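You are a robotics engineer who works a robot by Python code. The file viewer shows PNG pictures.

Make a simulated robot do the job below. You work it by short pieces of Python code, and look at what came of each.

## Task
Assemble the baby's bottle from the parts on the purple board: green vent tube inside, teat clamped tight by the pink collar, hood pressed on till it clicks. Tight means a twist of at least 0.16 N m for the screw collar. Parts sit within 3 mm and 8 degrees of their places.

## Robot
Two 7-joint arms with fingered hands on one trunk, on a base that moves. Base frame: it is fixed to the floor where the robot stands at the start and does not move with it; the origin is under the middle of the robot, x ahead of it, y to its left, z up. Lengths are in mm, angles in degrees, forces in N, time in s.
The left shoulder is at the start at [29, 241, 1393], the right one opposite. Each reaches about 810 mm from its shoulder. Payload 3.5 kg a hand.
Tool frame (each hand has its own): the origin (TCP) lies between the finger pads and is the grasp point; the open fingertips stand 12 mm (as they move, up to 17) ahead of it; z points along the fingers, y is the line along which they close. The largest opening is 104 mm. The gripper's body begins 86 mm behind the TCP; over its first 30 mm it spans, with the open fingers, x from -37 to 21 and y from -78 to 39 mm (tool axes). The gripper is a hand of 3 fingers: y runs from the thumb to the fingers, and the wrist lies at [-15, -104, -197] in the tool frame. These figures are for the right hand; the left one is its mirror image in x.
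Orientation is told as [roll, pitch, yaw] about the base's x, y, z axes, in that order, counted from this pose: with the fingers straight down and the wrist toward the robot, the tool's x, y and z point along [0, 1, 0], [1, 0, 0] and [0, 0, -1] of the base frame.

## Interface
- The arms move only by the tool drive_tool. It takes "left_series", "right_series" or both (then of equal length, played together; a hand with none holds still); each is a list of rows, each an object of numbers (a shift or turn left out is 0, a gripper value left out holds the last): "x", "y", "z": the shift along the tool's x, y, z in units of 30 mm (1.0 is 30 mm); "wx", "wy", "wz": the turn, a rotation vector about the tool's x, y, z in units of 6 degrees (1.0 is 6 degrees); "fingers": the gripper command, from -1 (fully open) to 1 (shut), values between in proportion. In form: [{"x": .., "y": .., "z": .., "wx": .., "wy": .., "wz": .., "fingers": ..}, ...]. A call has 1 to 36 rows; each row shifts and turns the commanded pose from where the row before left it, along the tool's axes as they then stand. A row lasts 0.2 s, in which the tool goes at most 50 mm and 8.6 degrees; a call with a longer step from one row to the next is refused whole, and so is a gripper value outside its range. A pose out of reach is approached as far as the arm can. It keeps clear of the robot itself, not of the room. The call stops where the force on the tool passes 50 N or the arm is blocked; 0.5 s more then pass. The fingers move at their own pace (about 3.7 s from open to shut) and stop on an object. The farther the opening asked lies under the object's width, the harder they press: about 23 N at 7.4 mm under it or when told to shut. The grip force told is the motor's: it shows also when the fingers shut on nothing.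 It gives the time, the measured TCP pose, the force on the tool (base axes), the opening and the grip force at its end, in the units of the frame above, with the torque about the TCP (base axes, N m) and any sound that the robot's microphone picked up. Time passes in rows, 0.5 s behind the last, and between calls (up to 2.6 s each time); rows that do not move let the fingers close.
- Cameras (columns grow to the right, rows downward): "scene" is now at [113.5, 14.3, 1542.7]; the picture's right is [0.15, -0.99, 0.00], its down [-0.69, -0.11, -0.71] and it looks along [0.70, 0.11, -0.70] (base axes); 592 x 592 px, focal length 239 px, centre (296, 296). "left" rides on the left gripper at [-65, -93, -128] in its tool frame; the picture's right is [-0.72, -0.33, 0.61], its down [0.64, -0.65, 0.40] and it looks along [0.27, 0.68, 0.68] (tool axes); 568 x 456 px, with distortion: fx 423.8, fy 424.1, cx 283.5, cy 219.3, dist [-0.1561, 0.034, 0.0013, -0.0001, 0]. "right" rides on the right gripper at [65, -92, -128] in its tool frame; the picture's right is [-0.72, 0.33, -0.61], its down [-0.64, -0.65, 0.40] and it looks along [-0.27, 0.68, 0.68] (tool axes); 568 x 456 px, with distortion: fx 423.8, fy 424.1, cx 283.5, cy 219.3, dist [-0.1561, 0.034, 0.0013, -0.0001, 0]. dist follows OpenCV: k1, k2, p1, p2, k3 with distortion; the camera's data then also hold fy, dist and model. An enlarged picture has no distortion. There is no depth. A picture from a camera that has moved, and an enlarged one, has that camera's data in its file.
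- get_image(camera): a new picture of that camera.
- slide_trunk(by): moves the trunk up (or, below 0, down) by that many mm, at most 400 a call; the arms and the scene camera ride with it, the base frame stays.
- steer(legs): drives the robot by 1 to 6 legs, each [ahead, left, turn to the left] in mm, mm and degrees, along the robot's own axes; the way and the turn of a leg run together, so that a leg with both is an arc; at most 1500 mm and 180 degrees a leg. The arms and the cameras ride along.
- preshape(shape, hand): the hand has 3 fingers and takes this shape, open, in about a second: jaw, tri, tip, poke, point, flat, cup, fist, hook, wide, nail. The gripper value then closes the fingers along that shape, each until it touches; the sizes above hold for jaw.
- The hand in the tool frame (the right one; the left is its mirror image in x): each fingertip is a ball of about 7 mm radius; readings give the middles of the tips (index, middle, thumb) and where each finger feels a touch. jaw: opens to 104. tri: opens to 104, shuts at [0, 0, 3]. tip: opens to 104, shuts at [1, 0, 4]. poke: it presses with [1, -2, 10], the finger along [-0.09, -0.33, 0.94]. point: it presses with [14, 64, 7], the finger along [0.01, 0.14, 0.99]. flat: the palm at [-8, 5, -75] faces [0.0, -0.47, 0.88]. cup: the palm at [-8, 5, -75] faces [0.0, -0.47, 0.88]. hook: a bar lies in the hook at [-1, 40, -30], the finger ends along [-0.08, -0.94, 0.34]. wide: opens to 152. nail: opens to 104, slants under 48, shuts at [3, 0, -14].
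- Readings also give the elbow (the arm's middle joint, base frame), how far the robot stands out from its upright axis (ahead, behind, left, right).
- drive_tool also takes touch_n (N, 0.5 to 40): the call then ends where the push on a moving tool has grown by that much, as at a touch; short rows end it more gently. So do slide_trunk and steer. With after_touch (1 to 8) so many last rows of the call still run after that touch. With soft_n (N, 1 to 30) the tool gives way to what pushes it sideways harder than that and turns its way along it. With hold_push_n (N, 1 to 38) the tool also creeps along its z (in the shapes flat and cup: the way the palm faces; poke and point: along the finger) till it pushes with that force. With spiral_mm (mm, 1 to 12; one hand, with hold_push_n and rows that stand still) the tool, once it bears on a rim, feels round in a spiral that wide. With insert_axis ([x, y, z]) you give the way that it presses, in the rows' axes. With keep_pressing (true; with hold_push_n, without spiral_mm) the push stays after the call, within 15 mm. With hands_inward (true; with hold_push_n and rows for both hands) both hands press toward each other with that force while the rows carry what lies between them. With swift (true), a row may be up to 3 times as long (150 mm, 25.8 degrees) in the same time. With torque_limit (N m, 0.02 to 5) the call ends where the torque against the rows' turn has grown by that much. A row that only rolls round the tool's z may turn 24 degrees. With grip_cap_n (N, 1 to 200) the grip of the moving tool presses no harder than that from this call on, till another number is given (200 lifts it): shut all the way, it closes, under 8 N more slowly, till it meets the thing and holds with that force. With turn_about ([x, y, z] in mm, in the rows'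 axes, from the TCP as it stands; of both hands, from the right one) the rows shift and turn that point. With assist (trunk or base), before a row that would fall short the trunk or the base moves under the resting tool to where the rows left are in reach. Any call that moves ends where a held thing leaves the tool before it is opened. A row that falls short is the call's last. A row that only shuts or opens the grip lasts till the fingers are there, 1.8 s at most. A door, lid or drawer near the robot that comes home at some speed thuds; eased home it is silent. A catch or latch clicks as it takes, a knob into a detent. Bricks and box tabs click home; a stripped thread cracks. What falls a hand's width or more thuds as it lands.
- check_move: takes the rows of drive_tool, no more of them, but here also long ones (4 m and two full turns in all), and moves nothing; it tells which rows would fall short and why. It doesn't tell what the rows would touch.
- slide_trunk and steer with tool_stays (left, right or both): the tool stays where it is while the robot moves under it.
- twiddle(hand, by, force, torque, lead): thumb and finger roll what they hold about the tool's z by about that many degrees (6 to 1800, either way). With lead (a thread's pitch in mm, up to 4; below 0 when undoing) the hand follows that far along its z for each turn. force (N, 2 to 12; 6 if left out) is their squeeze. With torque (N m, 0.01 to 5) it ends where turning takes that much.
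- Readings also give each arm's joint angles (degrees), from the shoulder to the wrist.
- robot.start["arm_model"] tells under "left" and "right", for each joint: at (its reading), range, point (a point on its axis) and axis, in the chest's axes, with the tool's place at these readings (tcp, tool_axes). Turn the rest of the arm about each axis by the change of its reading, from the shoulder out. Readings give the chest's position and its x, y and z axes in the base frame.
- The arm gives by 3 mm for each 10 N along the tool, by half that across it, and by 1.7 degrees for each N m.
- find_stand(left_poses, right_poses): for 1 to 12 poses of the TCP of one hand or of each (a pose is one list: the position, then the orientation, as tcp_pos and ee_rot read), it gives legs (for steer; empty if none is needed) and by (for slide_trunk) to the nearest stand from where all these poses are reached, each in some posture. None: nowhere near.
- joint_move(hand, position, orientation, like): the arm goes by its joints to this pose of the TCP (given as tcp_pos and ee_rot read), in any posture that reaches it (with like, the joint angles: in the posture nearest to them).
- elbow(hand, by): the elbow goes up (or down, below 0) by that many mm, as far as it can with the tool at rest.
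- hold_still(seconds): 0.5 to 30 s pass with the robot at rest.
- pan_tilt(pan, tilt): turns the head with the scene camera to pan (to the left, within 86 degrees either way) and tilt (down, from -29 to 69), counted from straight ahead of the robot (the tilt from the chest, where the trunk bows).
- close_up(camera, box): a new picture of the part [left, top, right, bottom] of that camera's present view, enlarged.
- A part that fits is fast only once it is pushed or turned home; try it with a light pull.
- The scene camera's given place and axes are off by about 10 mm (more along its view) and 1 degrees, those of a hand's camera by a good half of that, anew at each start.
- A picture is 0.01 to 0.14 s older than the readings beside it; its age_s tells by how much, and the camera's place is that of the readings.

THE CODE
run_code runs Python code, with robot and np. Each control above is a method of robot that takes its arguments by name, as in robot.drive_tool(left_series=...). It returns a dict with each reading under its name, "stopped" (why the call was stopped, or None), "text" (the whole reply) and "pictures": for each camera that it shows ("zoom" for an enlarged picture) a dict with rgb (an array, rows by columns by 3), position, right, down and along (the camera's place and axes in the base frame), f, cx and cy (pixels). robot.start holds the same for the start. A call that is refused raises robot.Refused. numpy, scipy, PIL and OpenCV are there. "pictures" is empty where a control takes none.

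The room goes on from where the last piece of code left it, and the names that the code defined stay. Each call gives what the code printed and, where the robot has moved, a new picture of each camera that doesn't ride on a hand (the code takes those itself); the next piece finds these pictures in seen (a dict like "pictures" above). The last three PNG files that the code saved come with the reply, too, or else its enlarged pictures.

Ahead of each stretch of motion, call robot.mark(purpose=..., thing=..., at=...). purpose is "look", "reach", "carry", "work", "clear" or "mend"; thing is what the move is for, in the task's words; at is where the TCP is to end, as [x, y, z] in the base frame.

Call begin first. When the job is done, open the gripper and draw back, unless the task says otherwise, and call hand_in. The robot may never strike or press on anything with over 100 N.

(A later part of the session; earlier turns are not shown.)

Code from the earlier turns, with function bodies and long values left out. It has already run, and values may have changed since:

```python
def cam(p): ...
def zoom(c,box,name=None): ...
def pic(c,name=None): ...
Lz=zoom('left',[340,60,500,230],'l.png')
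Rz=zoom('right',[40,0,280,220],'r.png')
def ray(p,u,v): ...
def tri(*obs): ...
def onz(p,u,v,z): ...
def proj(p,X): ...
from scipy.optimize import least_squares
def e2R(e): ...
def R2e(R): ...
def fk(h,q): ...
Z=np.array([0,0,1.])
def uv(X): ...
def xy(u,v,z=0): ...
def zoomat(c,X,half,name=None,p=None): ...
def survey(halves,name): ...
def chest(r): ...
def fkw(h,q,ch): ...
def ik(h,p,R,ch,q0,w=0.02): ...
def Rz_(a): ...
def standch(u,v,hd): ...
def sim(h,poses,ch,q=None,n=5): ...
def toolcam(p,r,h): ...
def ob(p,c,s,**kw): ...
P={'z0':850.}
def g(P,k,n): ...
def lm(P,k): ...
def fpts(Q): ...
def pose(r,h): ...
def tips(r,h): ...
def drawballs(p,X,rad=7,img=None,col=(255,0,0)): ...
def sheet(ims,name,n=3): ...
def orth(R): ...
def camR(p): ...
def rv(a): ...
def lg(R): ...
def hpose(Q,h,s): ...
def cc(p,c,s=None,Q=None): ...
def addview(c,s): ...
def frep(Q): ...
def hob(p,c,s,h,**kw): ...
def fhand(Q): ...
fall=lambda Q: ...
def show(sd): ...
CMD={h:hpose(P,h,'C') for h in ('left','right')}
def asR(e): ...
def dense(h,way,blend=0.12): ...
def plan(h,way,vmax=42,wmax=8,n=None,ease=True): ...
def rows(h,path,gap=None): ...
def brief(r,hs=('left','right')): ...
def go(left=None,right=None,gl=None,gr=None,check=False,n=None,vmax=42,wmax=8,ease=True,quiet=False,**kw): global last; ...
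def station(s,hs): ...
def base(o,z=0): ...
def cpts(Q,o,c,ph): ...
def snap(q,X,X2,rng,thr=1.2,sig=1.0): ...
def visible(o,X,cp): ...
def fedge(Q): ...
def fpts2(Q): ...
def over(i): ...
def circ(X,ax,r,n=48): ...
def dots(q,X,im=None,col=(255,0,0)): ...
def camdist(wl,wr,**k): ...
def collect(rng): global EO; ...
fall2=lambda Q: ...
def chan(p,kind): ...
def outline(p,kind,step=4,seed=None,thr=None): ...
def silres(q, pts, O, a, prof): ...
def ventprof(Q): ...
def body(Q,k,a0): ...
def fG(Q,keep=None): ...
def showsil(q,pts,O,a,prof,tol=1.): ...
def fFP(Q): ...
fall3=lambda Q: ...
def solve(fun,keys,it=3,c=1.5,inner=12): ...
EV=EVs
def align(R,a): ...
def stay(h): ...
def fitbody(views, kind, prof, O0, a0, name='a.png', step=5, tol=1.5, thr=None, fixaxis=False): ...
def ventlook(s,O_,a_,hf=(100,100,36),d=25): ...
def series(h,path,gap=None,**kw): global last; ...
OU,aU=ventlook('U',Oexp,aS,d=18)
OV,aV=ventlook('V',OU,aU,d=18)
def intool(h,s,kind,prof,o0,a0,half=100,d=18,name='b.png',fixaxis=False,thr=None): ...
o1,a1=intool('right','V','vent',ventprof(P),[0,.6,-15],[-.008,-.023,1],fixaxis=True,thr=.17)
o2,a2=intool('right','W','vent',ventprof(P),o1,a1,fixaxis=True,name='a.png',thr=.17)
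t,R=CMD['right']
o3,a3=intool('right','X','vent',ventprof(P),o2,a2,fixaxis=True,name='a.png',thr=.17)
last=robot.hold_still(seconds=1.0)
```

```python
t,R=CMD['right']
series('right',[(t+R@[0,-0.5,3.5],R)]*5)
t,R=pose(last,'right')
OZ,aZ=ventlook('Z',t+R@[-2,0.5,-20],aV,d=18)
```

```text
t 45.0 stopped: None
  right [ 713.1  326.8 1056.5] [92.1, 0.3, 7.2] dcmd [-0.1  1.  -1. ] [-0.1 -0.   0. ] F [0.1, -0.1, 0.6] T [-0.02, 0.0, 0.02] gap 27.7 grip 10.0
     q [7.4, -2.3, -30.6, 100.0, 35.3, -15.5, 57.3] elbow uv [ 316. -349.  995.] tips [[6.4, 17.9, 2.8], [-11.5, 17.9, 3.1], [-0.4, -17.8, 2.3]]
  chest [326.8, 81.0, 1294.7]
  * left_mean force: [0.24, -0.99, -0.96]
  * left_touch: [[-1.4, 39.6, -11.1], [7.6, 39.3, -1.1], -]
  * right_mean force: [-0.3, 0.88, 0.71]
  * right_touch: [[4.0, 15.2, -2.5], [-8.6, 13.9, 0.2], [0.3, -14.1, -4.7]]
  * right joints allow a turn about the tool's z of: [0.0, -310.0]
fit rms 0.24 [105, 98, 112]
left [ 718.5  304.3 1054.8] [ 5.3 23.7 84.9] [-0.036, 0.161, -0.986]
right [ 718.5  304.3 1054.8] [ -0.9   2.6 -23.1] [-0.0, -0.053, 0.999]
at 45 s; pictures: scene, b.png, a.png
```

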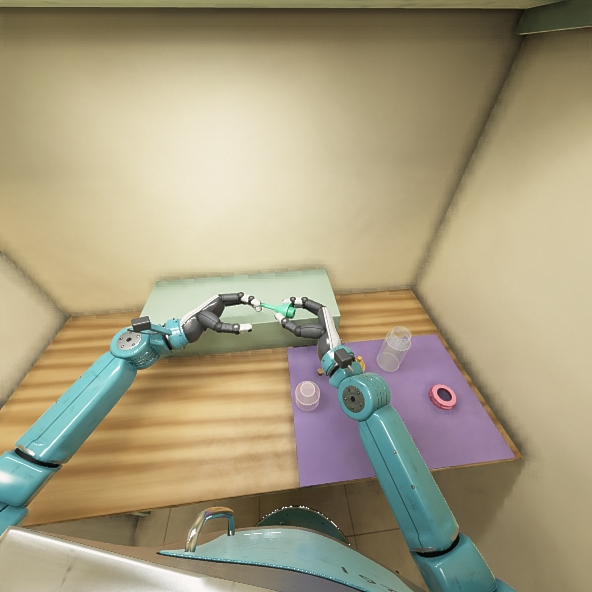

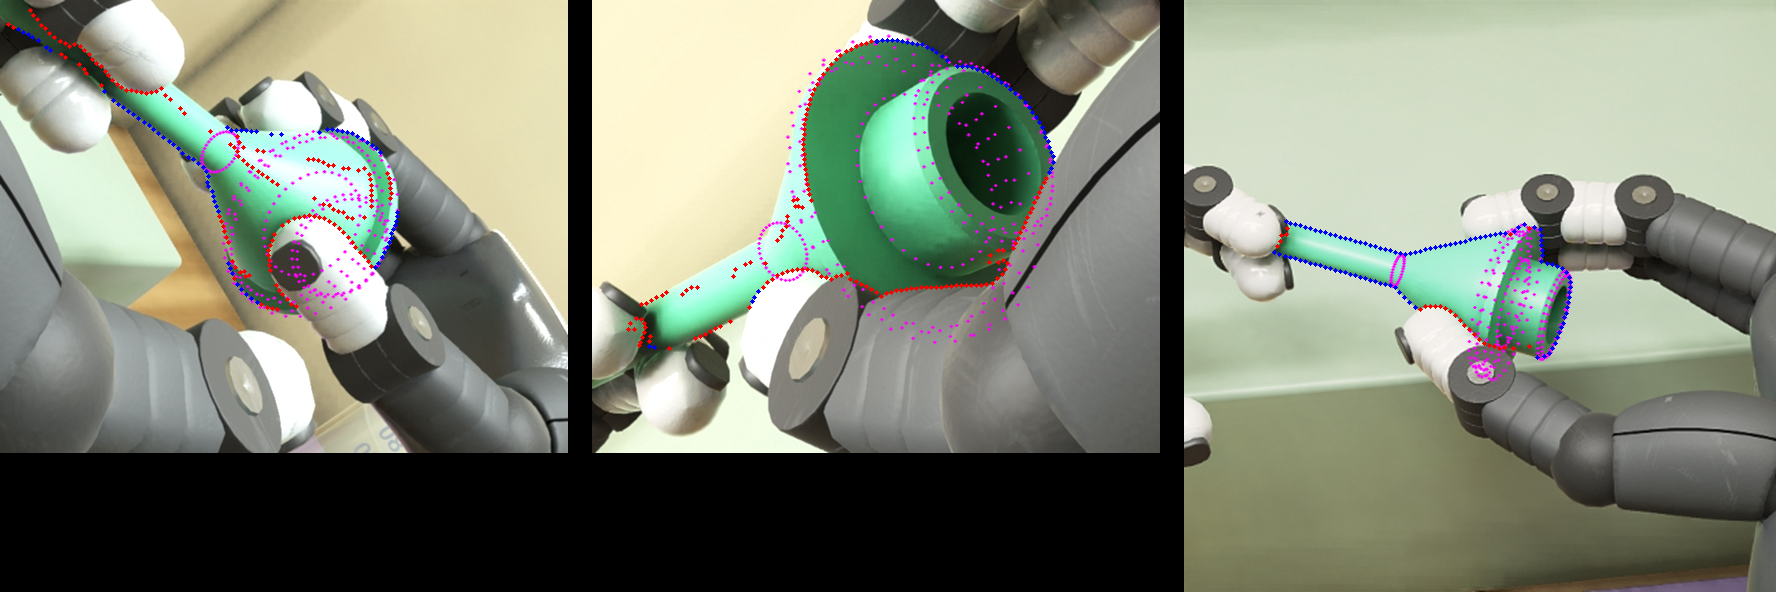

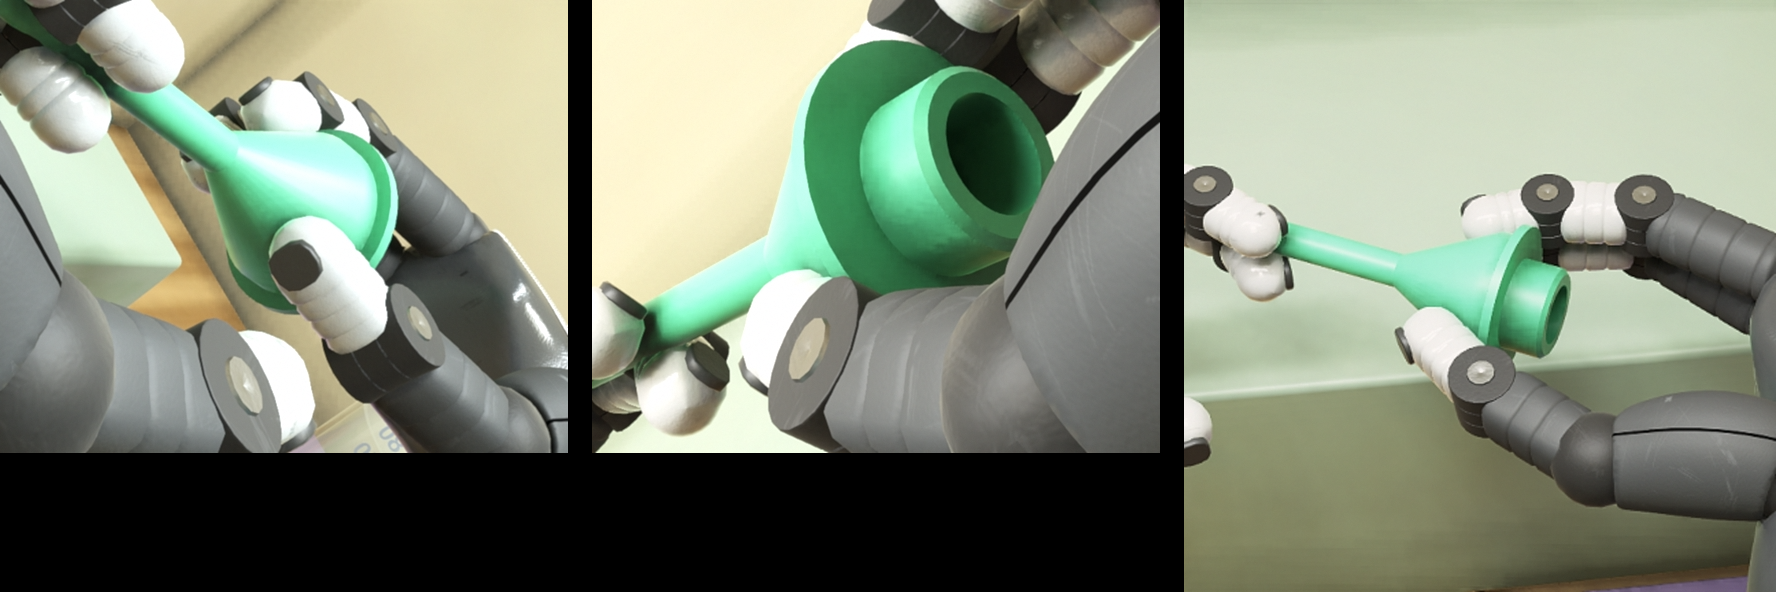

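```python
robot.mark(purpose='mend',thing='green vent tube (part the left fingers that pinch it)',at=last['left_tcp_pos'])
last=robot.preshape(shape='point',hand='left');brief(last)
OA2,aA2=ventlook('A2',OZ,aZ,d=45,hf=(140,140,50))
```

```text
t 46.6 stopped: None
  left [ 667.8  376.4 1060.3] [-90.1, 0.0, 19.5] dcmd [ 0.1 -1.1 -0.5] [ 0.  -0.1 -0.1] F [0.1, 0.4, 0.3] T [-0.01, -0.01, -0.01] gap 0.0 grip 0.1
     q [3.4, 33.6, -7.5, 102.7, 116.6, -41.2, 9.2] elbow uv [ 461.9  252.5 1041.1] tips [[-14.4, 65.0, -1.0], [9.7, -6.3, -54.6], [-19.0, 33.7, -27.4]]
  right [ 713.1  326.6 1056.3] [92.1, 0.2, 7.2] dcmd [-0.1  0.8 -1.2] [-0.1 -0.1  0. ] F [0.0, 0.4, -0.2] T [0.01, 0.0, -0.01] gap 12.9 grip 10.2
     q [7.4, -2.2, -30.6, 100.0, 35.4, -15.4, 57.3] elbow uv [ 316. -349.  995.] tips [[6.2, 7.9, 2.2], [-11.0, 10.4, 1.7], [1.0, -5.1, 0.1]]
  chest [326.8, 81.0, 1294.7]
  * heard: thud
Traceback (most recent call last):
  File "code43", line 4, in <module>
    OA2,aA2=ventlook('A2',OZ,aZ,d=45,hf=(140,140,50))
            ~~~~~~~~^^^^^^^^^^^^^^^^^^^^^^^^^^^^^^^^^
  File "code30", line 6, in ventlook
    O_,a_=fitbody([cc(zz[c],c,s) for c in zz],'vent',ventprof(P),O_,a_,name='b.png')
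          ~~~~~~~^^^^^^^^^^^^^^^^^^^^^^^^^^^^^^^^^^^^^^^^^^^^^^^^^^^^^^^^^^^^^^^^^^^
  File "code25", line 10, in fitbody
    pts=[outline(q,kind,step,thr=thr) for q in views];a0=np.array(a0,float)
         ~~~~~~~^^^^^^^^^^^^^^^^^^^^^
  File "code20", line 18, in outline
    return np.vstack(out)
           ~~~~~~~~~^^^^^
ValueError: need at least one array to concatenate
at 47 s; pictures: scene, 251_zoom.png, 252_zoom.png, 253_zoom.png
```

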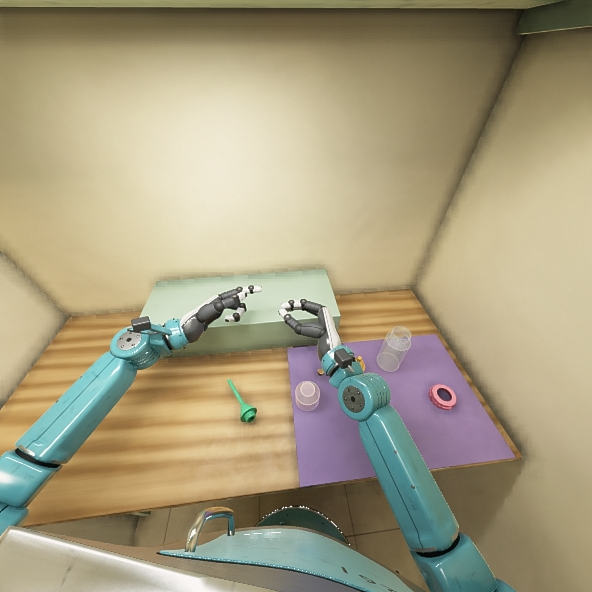

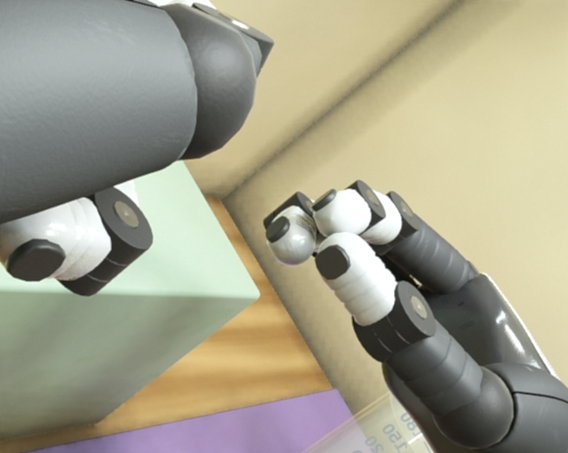

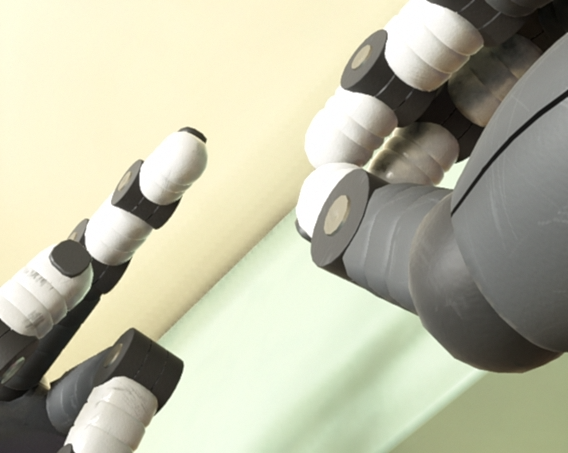

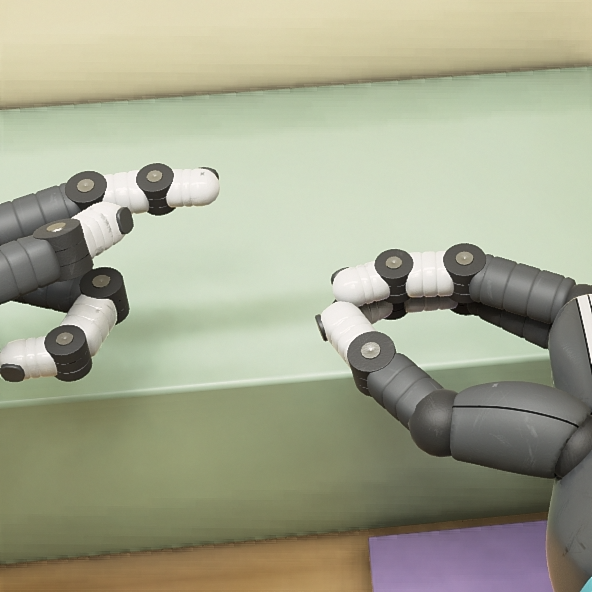

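```python
z1_=zoom('scene',[170,340,330,500])
last=robot.hold_still(seconds=1.5);print([l for l in last['text'].split('\n') if 'heard' in l])
z2_=zoom('scene',[170,340,330,500])
sheet([z1_['rgb'],z2_['rgb']],'a.png')
```

```text
[]
at 49 s; pictures: scene, a.png
```

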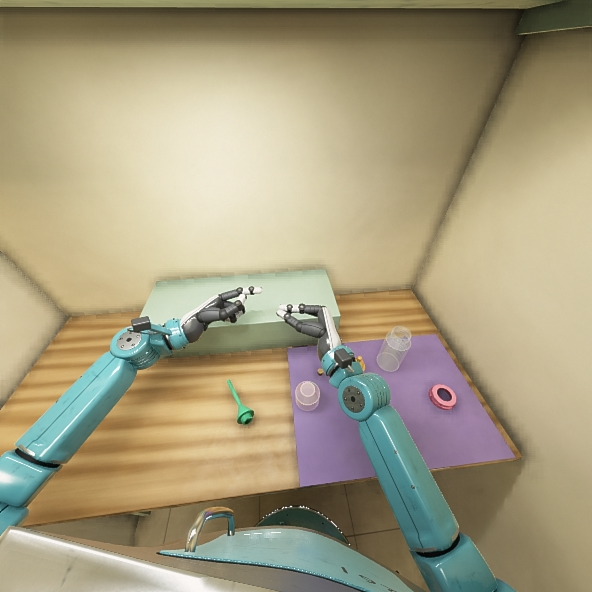

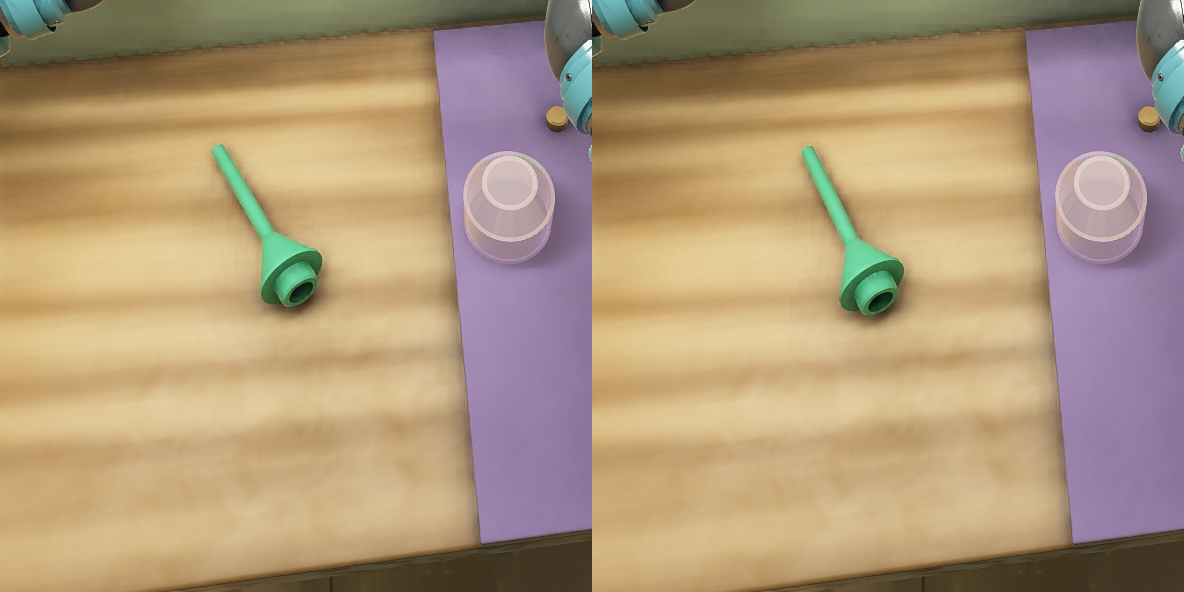

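```python
P.update(vc=17.6,vd1=18.7)
def lying(s,O0,a0,name='a.png'):
    S_=station(s,['scene']);z=zoomat('scene',O0+55*a0,34,p=S_['scene']);q=cc(z,'scene',s)
    O_,a_=fitbody([q],'vent',ventprof(P),O0,a0,name=None)
    pts=outline(q,'vent',4);pts=pts[np.abs(silres(q,pts,O_,a_,ventprof(P)))<1.2]
    sl=np.arctan2(P['r.vent_fl']-P['vt'],P['vent_tip']-.8-P['vent_fl'])
    def mk(x):
        a=np.array([np.cos(x[3]/57.3)*np.cos(sl),np.sin(x[3]/57.3)*np.cos(sl),-np.sin(sl)])
        return np.array([x[0],x[1],x[2]+P['r.vent_fl']*np.cos(sl)])-P['vent_fl']*a,a
    F=O_+P['vent_fl']*a_
    r_=least_squares(lambda x:silres(q,pts,*mk(x),ventprof(P)),[F[0],F[1],859,np.degrees(np.arctan2(a_[1],a_[0]))],diff_step=1e-5)
    print('free',O_,a_.round(3).tolist(),'lying fit',r_.x,np.std(r_.fun).round(2))
    r_=least_squares(lambda x:silres(q,pts,*mk([x[0],x[1],ZT,x[2]]),ventprof(P)),r_.x[[0,1,3]],diff_step=1e-5)
    O_,a_=mk([r_.x[0],r_.x[1],ZT,r_.x[2]]);print('on table',r_.x,np.std(r_.fun).round(2))
    sheet([showsil(q,pts,O_,a_,ventprof(P),.5)],name);return O_,a_
ZT=P['z0']-3
q=cc(z2_,'scene');O0=onz(q,881-592,302,ZT+22);T0=onz(q,807-592,148,ZT+4.5);print(np.linalg.norm(T0-O0))
Ov,av=lying('B2',O0,(T0-O0)/np.linalg.norm(T0-O0))
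P.update(t1z=20.,t1r=13.3,t2z=25.,t2r=9.5,t3z=28.,t3r=5.,t4z=37.,t4r=6.)
def teatprof(Q): return [(0,Q['r.teat_fl']),(Q['teat_fl'],Q['r.teat_fl']),(Q['teat_fl'],Q['r.teat_cyl']),(Q['teat_cyl'],Q['r.teat_cyl'])]+[(Q[f't{i}z'],Q[f't{i}r']) for i in(1,2,3,4)]+[(Q['teat_tip'],Q['r.teat_tip'])]
tv=[cc(p,c,s) for p,c,s,o in EV if o=='teat' and p is not Rz and p is not Lz];tp=[outline(q,'teat',5) for q in tv]
tp=[p_[np.abs(silres(q,p_,base('teat'),Z,teatprof(P)))<2.5] for q,p_ in zip(tv,tp)]
ks=[f't{i}{c}' for i in(1,2,3,4) for c in 'zr']+['teat_cyl'];P0=dict(P)
s,sd=solve(lambda Q:np.r_[np.concatenate([silres(q,p_,base('teat'),Z,teatprof(Q))/.3 for q,p_ in zip(tv,tp)]),[(Q[k]-P0[k])/1.5 for k in ks]],ks,it=5)
print(np.array(teatprof(P)))
sheet([showsil(q,p_,base('teat'),Z,teatprof(P),.4) for q,p_ in list(zip(tv,tp))[-3:]],'b.png')
```

```text
125.73558875512406
fit rms 0.13 [184]
free [534.5 319.  867.6] [0.446, 0.886, -0.124] lying fit [540.4 330.8 849.5  63.3] 0.27
on table [538.4 327.1  63.3] 0.34
[[ 0.  20.6]
 [ 2.9 20.6]
 [ 2.9 15.4]
 [13.6 15.4]
 [22.  12.6]
 [25.   9.4]
 [28.   5.1]
 [37.9  6.3]
 [42.6  5. ]]
at 51 s; pictures: a.png, b.png
```

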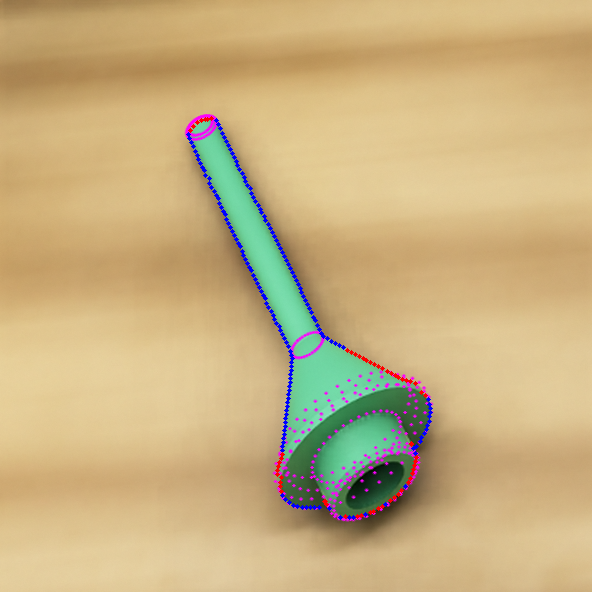

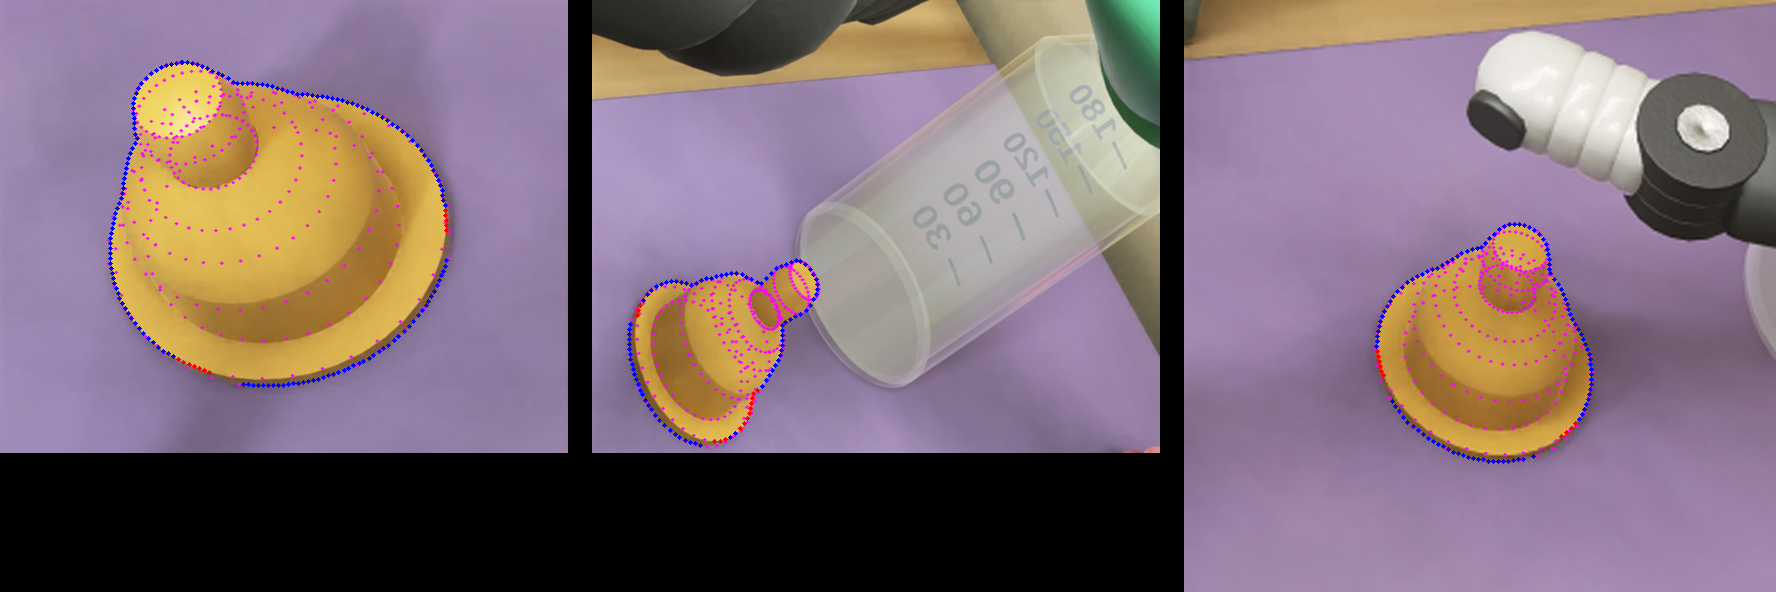

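```python
def ventgrasp(O_,a_,fx=1.3,zc=3.2,yc=-2.):
    y=np.cross(-Z,a_);y/=np.linalg.norm(y);R=np.stack([a_,y,np.cross(a_,y)],1)
    return O_+13.3*a_-R@[fx,yc,zc],R
for h in('left','right'): CMD[h]=pose(last,h)
tg,Rg=ventgrasp(Ov,av);print(tg,R2e(Rg))
Rt=e2R([0,0,38]);tt=base('teat',16.4)-Rt@[-1.2,.5,0]
wl=[(tg+[25,10,110],e2R([-25,0,-15])),(tg-Rg[:,2]*55,Rg)]
wr=[(tt+[-12,22,165],e2R([14,0,34])),(tt+[0,0,120],Rt),(tt+[0,0,60],Rt)]
go(left=wl,right=wr,vmax=36,check=True)
n=max(len(plan('left',wl,36)),len(plan('right',wr,36)))
for (p,R),(q,S) in zip(plan('left',wl,36,n=n),plan('right',wr,36,n=n)): print(uv(p).round(),uv(p+R@[15,-104,-197]).round(),'|',uv(q).round(),uv(q+S@[-15,-104,-197]).round(),uv(q+S@[-37,39,-90]).round())
print(uv(base('bot',129)),uv(base('hood',53)))
ch=chest(last)
q=sim('left',[('a',*wl[0]),('b',*wl[1]),('g',tg,Rg),('up',tg+[0,0,80],Rg)]+[('over%d'%y,base('bot',255),[-90,0,y]) for y in (30,)]+[('in%d'%y,base('bot',147),[-90,0,y]) for y in (30,40,20)],ch)
```

```text
[539.1 324.2 883.6] [ -8.3   0.  -26.7]
16 rows: every row is in reach
left fingertips at the last pose, as now bent (base frame): [[592.0, 291.0, 941.0], [544.0, 351.0, 995.0], [564.0, 306.0, 968.0]]
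right fingertips at the last pose, as now bent (base frame): [[782.0, 159.0, 936.0], [793.0, 147.0, 937.0], [780.0, 149.0, 937.0]]
[ 757.  -83. 1057.] [ 718.  137. 1050.] | [ 768. -158. 1056.] [ 585. -285. 1045.] [ 761. -257. 1021.]
[ 749.  -81. 1052.] [ 719.  140. 1059.] | [ 765. -170. 1055.] [ 586. -303. 1062.] [ 760. -272. 1031.]
[ 740.  -79. 1047.] [ 719.  142. 1070.] | [ 761. -184. 1054.] [ 588. -321. 1083.] [ 760. -289. 1042.]
[ 730.  -76. 1041.] [ 717.  143. 1082.] | [ 758. -199. 1053.] [ 590. -337. 1104.] [ 760. -303. 1054.]
[ 721.  -74. 1035.] [ 715.  141. 1094.] | [ 754. -213. 1052.] [ 594. -350. 1125.] [ 760. -317. 1065.]
[ 711.  -72. 1029.] [ 712.  138. 1106.] | [ 751. -227. 1050.] [ 598. -359. 1145.] [ 761. -328. 1076.]
[ 702.  -70. 1023.] [ 707.  133. 1117.] | [ 747. -242. 1049.] [ 602. -366. 1165.] [ 762. -338. 1087.]
[ 692.  -67. 1018.] [ 702.  126. 1129.] | [ 744. -256. 1048.] [ 607. -371. 1182.] [ 764. -347. 1097.]
[ 683.  -65. 1012.] [ 694.  118. 1139.] | [ 740. -270. 1047.] [ 612. -372. 1199.] [ 765. -354. 1105.]
[ 673.  -63. 1006.] [ 686.  109. 1149.] | [ 737. -284. 1046.] [ 617. -372. 1213.] [ 766. -359. 1113.]
[ 664.  -60. 1000.] [ 675.   98. 1157.] | [ 733. -299. 1045.] [ 622. -369. 1225.] [ 768. -364. 1119.]
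[654. -58. 994.] [ 664.   86. 1165.] | [ 730. -312. 1035.] [ 625. -364. 1225.] [ 768. -367. 1116.]
[648. -55. 979.] [ 653.   79. 1157.] | [ 729. -325. 1012.] [ 625. -356. 1207.] [ 769. -368. 1099.]
[642. -52. 961.] [ 642.   73. 1147.] | [ 728. -332.  984.] [ 625. -351. 1181.] [ 768. -368. 1074.]
[637. -49. 947.] [ 631.   68. 1137.] | [ 728. -332.  956.] [ 625. -351. 1153.] [ 768. -368. 1046.]
[634. -48. 938.] [ 624.   65. 1131.] | [ 728. -332.  939.] [ 625. -351. 1136.] [ 768. -368. 1029.]
[ 731.5 -417.7  991.7] [ 657.4 -191.   915.7]
left a err 0.0 [ 15.  54. -25. 130.  69. -62.  18.] elb [ 514.  317. 1116.] wr [ 662.   84. 1166.]
left b err 0.0 [ 11.  54. -34. 133.  52. -61.   8.] elb [ 502.  316. 1107.] wr [ 624.   65. 1131.]
left g err 0.0 [  7.  50. -37. 126.  46. -55.   4.] elb [ 484.  307. 1089.] wr [ 617.   61. 1077.]
left up err 0.0 [ 13.  54. -33. 138.  53. -65.  12.] elb [ 508.  315. 1110.] wr [ 617.   61. 1157.]
left over30 err 0.0 [ 16. -21. -25.  92.  30. -28.  50.] elb [ 443.  -34. 1027.] wr [ 647. -211. 1103.]
left in30 err 0.0 [ 23.  -6. -43.  73.  49.  -1.  50.] elb [ 496.   23. 1019.] wr [ 647. -211.  995.]
left in40 err 0.0 [ 12. -18. -30.  75.  38.  -2.  41.] elb [ 429.  -19. 1018.] wr [ 613. -229.  995.]
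left in20 err 0.0 [ 42.   5. -69.  68.  56.  10.  72.] elb [ 583.   53. 1061.] wr [ 684. -200.  995.]
at 53 s; pictures: scene
```

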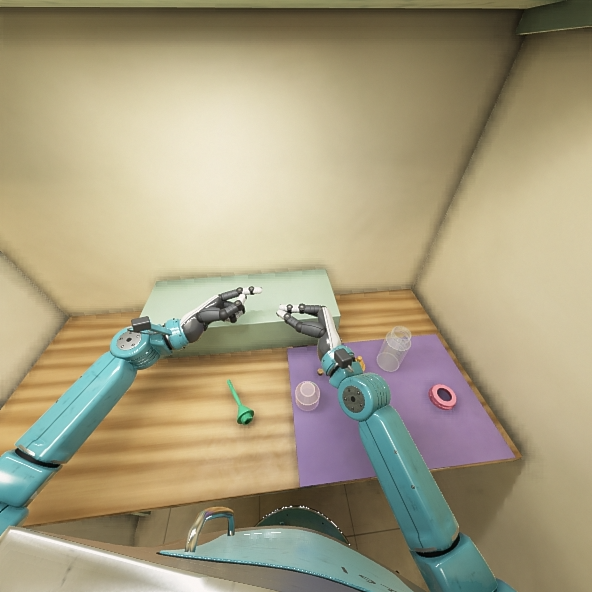

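```python
robot.mark(purpose='mend',thing='green vent tube (pick it up from the table); right hand to the teat',at=tg.tolist())
last=robot.preshape(shape='jaw',hand='left')
go(left=wl,right=wr,vmax=36,gl=60,gr=46)
C2=station('C2',['left','right','scene'])
C2z={'left':zoomat('left',Ov+45*av,140,p=C2['left']),'scene':zoomat('scene',Ov+45*av,40,p=C2['scene']),'right':zoomat('right',base('teat',20),80,p=C2['right'])}
sheet([C2['left']['rgb'],C2['right']['rgb'],zoomat('scene',base('teat',40),50,p=C2['scene'])['rgb']]+[v['rgb'] for v in C2z.values()],'a.png')
```

```text
t 58.0 stopped: None
  left [541.5 331.6 939.6] [-8.3, 0.0, -26.4] dcmd [-1.2  0.3  1.6] [ 0.  -0.   0.3] F [0.4, 0.5, -0.4] T [0.01, 0.03, -0.03] gap 60.6 grip 0.1
     q [12.7, 55.4, -35.9, 133.2, 51.5, -59.6, 9.5] elbow uv [ 505.1  321.1 1115.3] tips [[-5.8, 37.0, 3.7], [11.0, 36.7, 4.7], [0.0, -37.5, 3.3]]
  right [783.9 153.9 939.1] [0.0, 0.1, 37.9] dcmd [-1.2 -1.1  0. ] [-0.1  0.1 -0.1] F [0.6, 0.0, 0.1] T [0.0, 0.0, 0.01] gap 45.4 grip 0.0
     q [41.5, 28.5, -55.2, 108.2, 23.2, -77.0, 42.0] elbow uv [ 413.1 -527.5 1085.2] tips [[6.6, 30.2, 4.3], [-11.6, 30.5, 4.4], [-0.1, -30.5, 2.9]]
  chest [326.8, 81.1, 1294.7]
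  * left joints allow a turn about the tool's z of: [210.0, -80.0]
  * right joints allow a turn about the tool's z of: [80.0, -160.0]
at 58 s; pictures: scene, a.png
```

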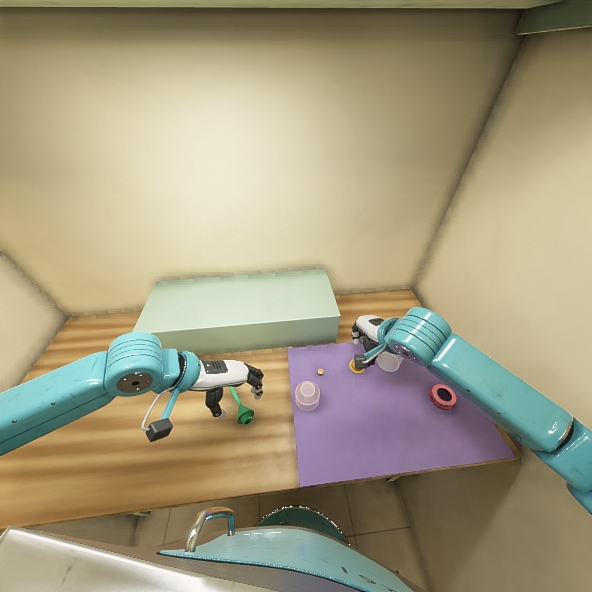

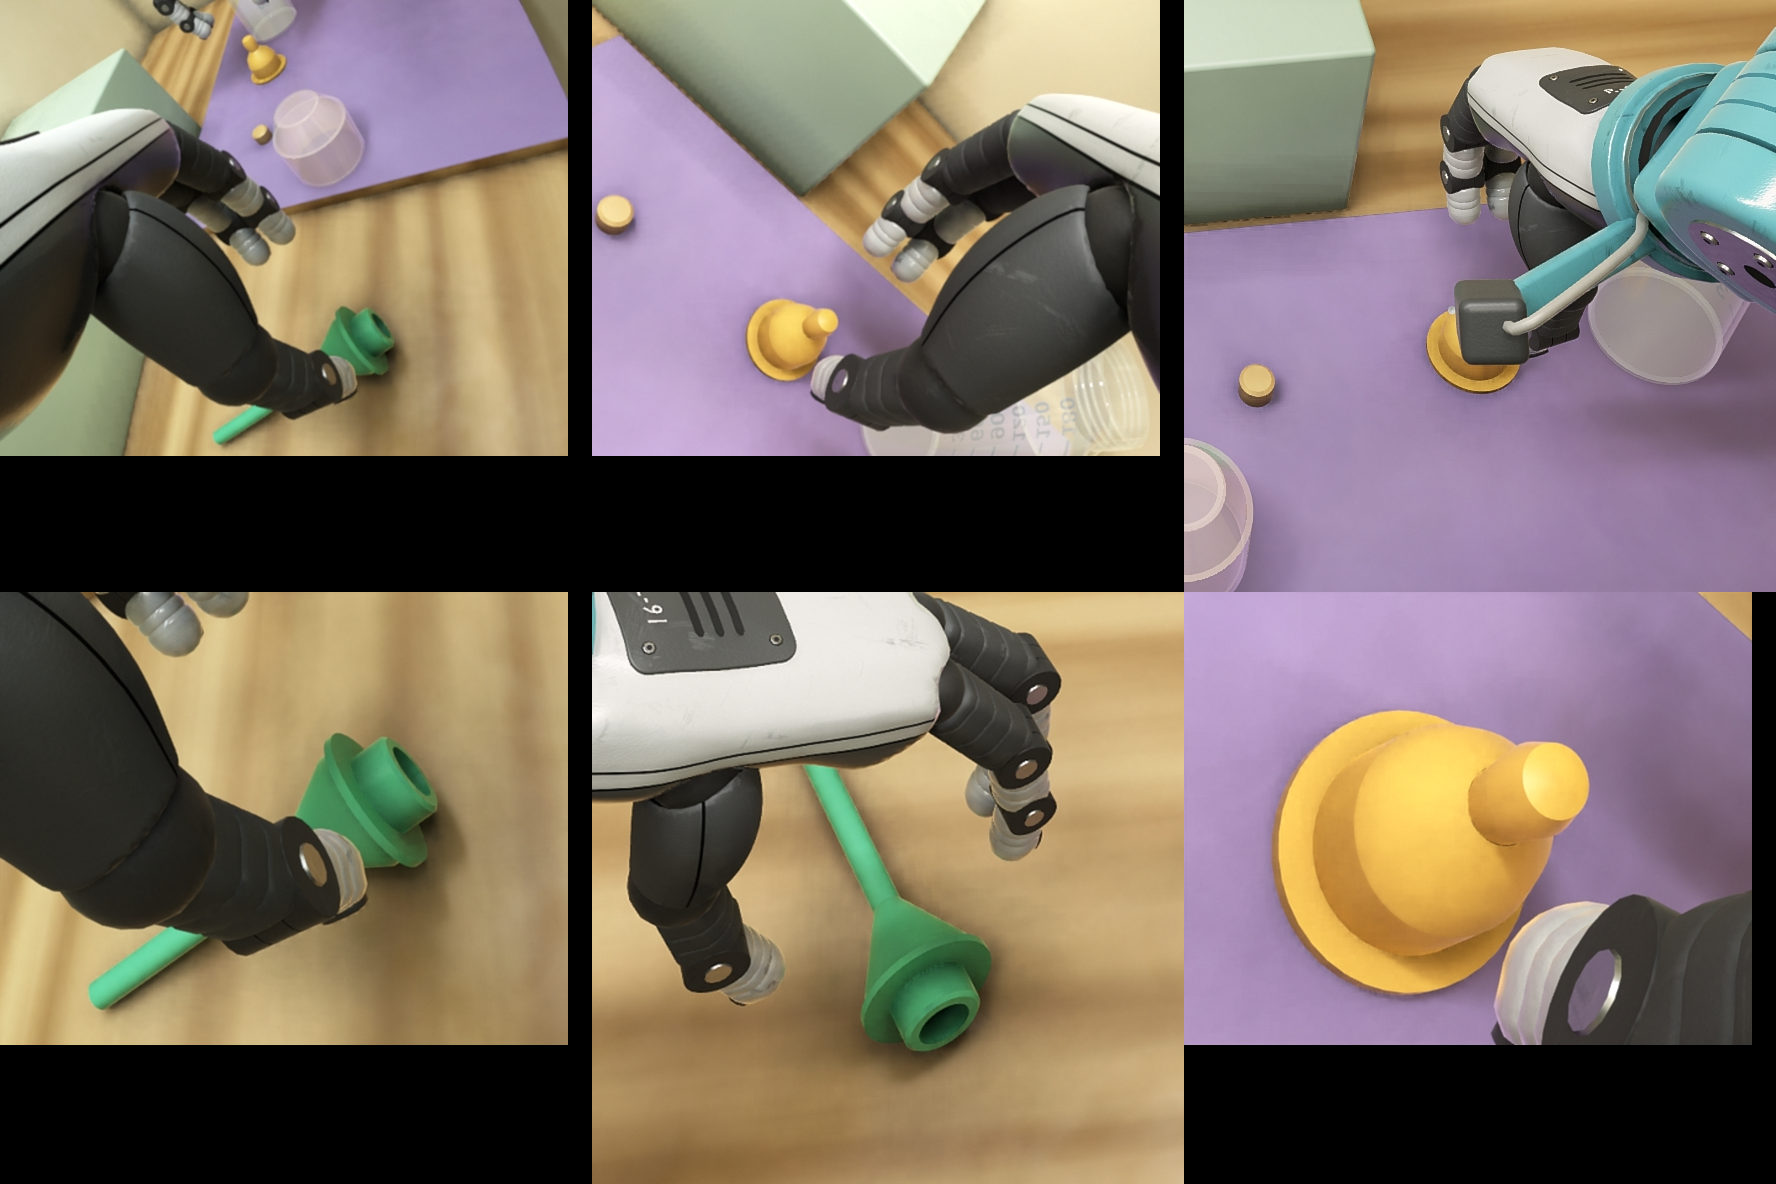

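```python
C2z['lh']=zoom('left',[230,25,390,195])
EV+=[(C2z['right'],'right','C2','teat'),(C2z['lh'],'left','C2','hood'),(C2z['lh'],'left','C2','teat'),(zoomat('scene',base('hood',25),26,p=C2['scene']),'scene','C2','hood')]
def localize(s,rng=(7,4)):
    # fit this station's camera poses to the parts that still stand where they stood
    global EV
    keep=EV;EV=[e for e in keep if e[2]==s];ks=[k for k in P if k.startswith('v.') and k.split('.')[2]==s]
    for r_ in rng:
        collect(r_);solve(lambda Q:np.r_[fedge(Q),frep(Q)],ks,it=2)
    print('edge rms',np.sqrt(np.median(fedge(P)**2))*1.5,{c:g(P,f'v.{c}.{s}.',6).round(2).tolist() for c in('left','right','scene')})
    ims=[over(i) for i in range(len(EV))];EV=keep;return ims
sheet(localize('C2'),'b.png',4)
vv=[cc(C2z[c],c,'C2') for c in('left','scene')]
Ov2,av2=fitbody(vv,'vent',ventprof(P),Ov+[1,2,-6],av,name=None,thr=.15)
pp=[outline(q,'vent',3,thr=.15) for q in vv];pp=[p_[np.abs(silres(q,p_,Ov2,av2,ventprof(P)))<1.2] for q,p_ in zip(vv,pp)]
for i in range(5): P[f'bb{i}']=float(Ov2[i]) if i<3 else 0.
VP={k:P[k] for k in('vs','vent_flb','vent_fl','vc','vd1','vd2','vt','vent_tip','r.vent_fl')};old=dict(VP)
s,sd=solve(lambda Q:np.r_[np.concatenate([silres(q,p_,*body(Q,'bb',av2),ventprof(Q))/.2 for q,p_ in zip(vv,pp)]),[(Q[k]-old[k])/1 for k in VP]],[f'bb{i}' for i in range(5)]+list(VP),it=5)
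Ov2,av2=body(P,'bb',av2);VP={k:P[k] for k in VP};P.update(old);print({k:round(v,1) for k,v in VP.items()});print(Ov2,av2.round(3).tolist(),'table z',(Ov2+VP['vent_fl']*av2)[2]-VP['r.vent_fl']*.99)
for i in range(5): del P[f'bb{i}']
sheet([showsil(q,p_,Ov2,av2,ventprof(VP),.3) for q,p_ in zip(vv,pp)],'a.png')
```

```text
edge rms 0.3054981303911682 {'left': [0.39, -0.28, -0.69, -0.0, 0.16, -0.18], 'right': [0.13, -0.05, 0.11, -0.04, -0.1, 0.01], 'scene': [0.04, -0.18, -0.15, 0.0, 0.01, -0.01]}
fit rms 0.16 [105, 135]
{'vs': 11.9, 'vent_flb': 11.1, 'vent_fl': 13.6, 'vc': 17.1, 'vd1': 18.6, 'vd2': 43.8, 'vt': 4.5, 'vent_tip': 125.6, 'r.vent_fl': 20.4}
[533.8 317.6 872.6] [0.446, 0.884, -0.14] table z 850.524551924433
at 58 s; pictures: a.png
```

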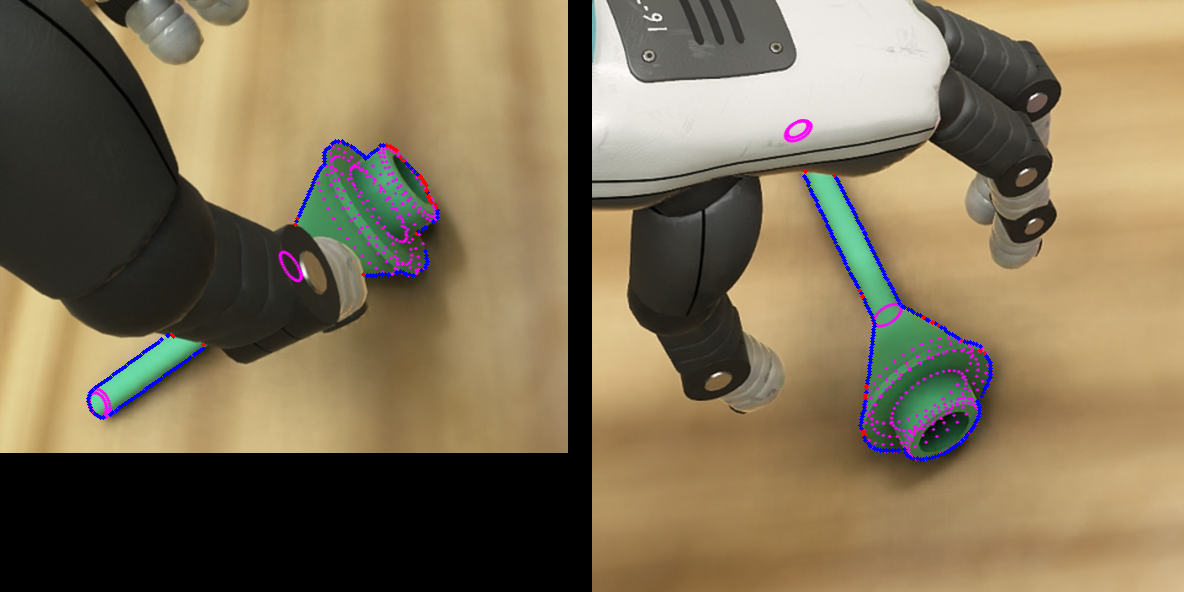

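```python
VPR=ventprof(VP)
def ventgrasp(O_,a_,fx=1.3,zc=2.4,yc=3.5):
    y=np.cross(-Z,a_);y/=np.linalg.norm(y);R=np.stack([a_,y,np.cross(a_,y)],1)
    return O_+12.35*a_-R@[fx,yc,zc],R
for h in('left','right'): CMD[h]=hpose(P,h,'C2')
tg,Rg=ventgrasp(Ov2,av2);tt=base('teat',16.6)-Rt@[-1.2,.5,0]
robot.mark(purpose='reach',thing='green vent tube (left) and teat (right)',at=tg.tolist())
go(left=[(tg,Rg)],right=[(tt,Rt)],n=6,gl=54,gr=42)
D2=station('D2',['left','right','scene'])
D2z={'left':zoomat('left',Ov2+35*av2,150,p=D2['left']),'scene':zoomat('scene',Ov2+25*av2,30,p=D2['scene']),'right':zoomat('right',base('teat',20),100,p=D2['right']),
     'lt':zoomat('left',base('teat',20),50,p=D2['left']),'st':zoomat('scene',base('teat',20),25,p=D2['scene'])}
sheet([v['rgb'] for v in D2z.values()],'a.png')
O_,a_=fitbody([cc(D2z[c],c,'D2') for c in('left','scene')],'vent',VPR,Ov2,av2,name='b.png',thr=.15)
t,R=hpose(P,'left','D2');print('flange in left',R.T@(O_+12.35*a_-t),(R.T@a_).round(3).tolist(),'by prior',R.T@(Ov2+12.35*av2-t))
TPR=teatprof(P)
O_,a_=fitbody([cc(D2z['right'],'right','D2')],'teat',TPR,base('teat'),Z,name='c.png',fixaxis=True)
t,R=hpose(P,'right','D2');print('teat in right',R.T@(O_-t),'by prior',R.T@(base('teat')-t))
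```

```text
t 59.7 stopped: None
  left [535.9 331.7 874.5] [-8.0, -0.2, -26.6] dcmd [0.1 2.5 1.1] [-0.  -0.2  0.2] F [0.3, 0.5, -0.2] T [-0.03, 0.02, 0.0] gap 53.6 grip 0.1
     q [7.3, 52.7, -39.6, 124.9, 46.2, -50.6, 3.9] elbow uv [ 485.9  312.1 1099.8] tips [[-6.4, 34.1, 3.9], [10.7, 34.4, 4.0], [-0.3, -34.5, 3.2]]
  right [785.4 154.6 878.8] [-0.1, 0.1, 38.4] dcmd [ 0.3 -0.4 -0.5] [-0.1  0.   0.4] F [0.4, 0.2, -0.5] T [0.01, 0.0, -0.02] gap 41.5 grip 0.1
     q [37.1, 27.1, -57.1, 100.0, 18.8, -67.3, 40.9] elbow uv [ 397.3 -518.6 1069.6] tips [[5.4, 27.6, 3.6], [-10.9, 28.3, 3.8], [0.0, -29.7, 2.7]]
  chest [326.9, 81.0, 1294.7]
  * left joints allow a turn about the tool's z of: [210.0, -110.0]
  * right joints allow a turn about the tool's z of: [100.0, -130.0]
fit rms 0.22 [107, 99]
flange in left [-0.   4.5  4.4] [1.0, 0.001, -0.007] by prior [-0.8  4.5  3.8]
fit rms 0.04 [155]
teat in right [-0.5 -0.2 16.5] by prior [-0.7  0.5 16.1]
at 60 s; pictures: scene, a.png, b.png, c.png
```

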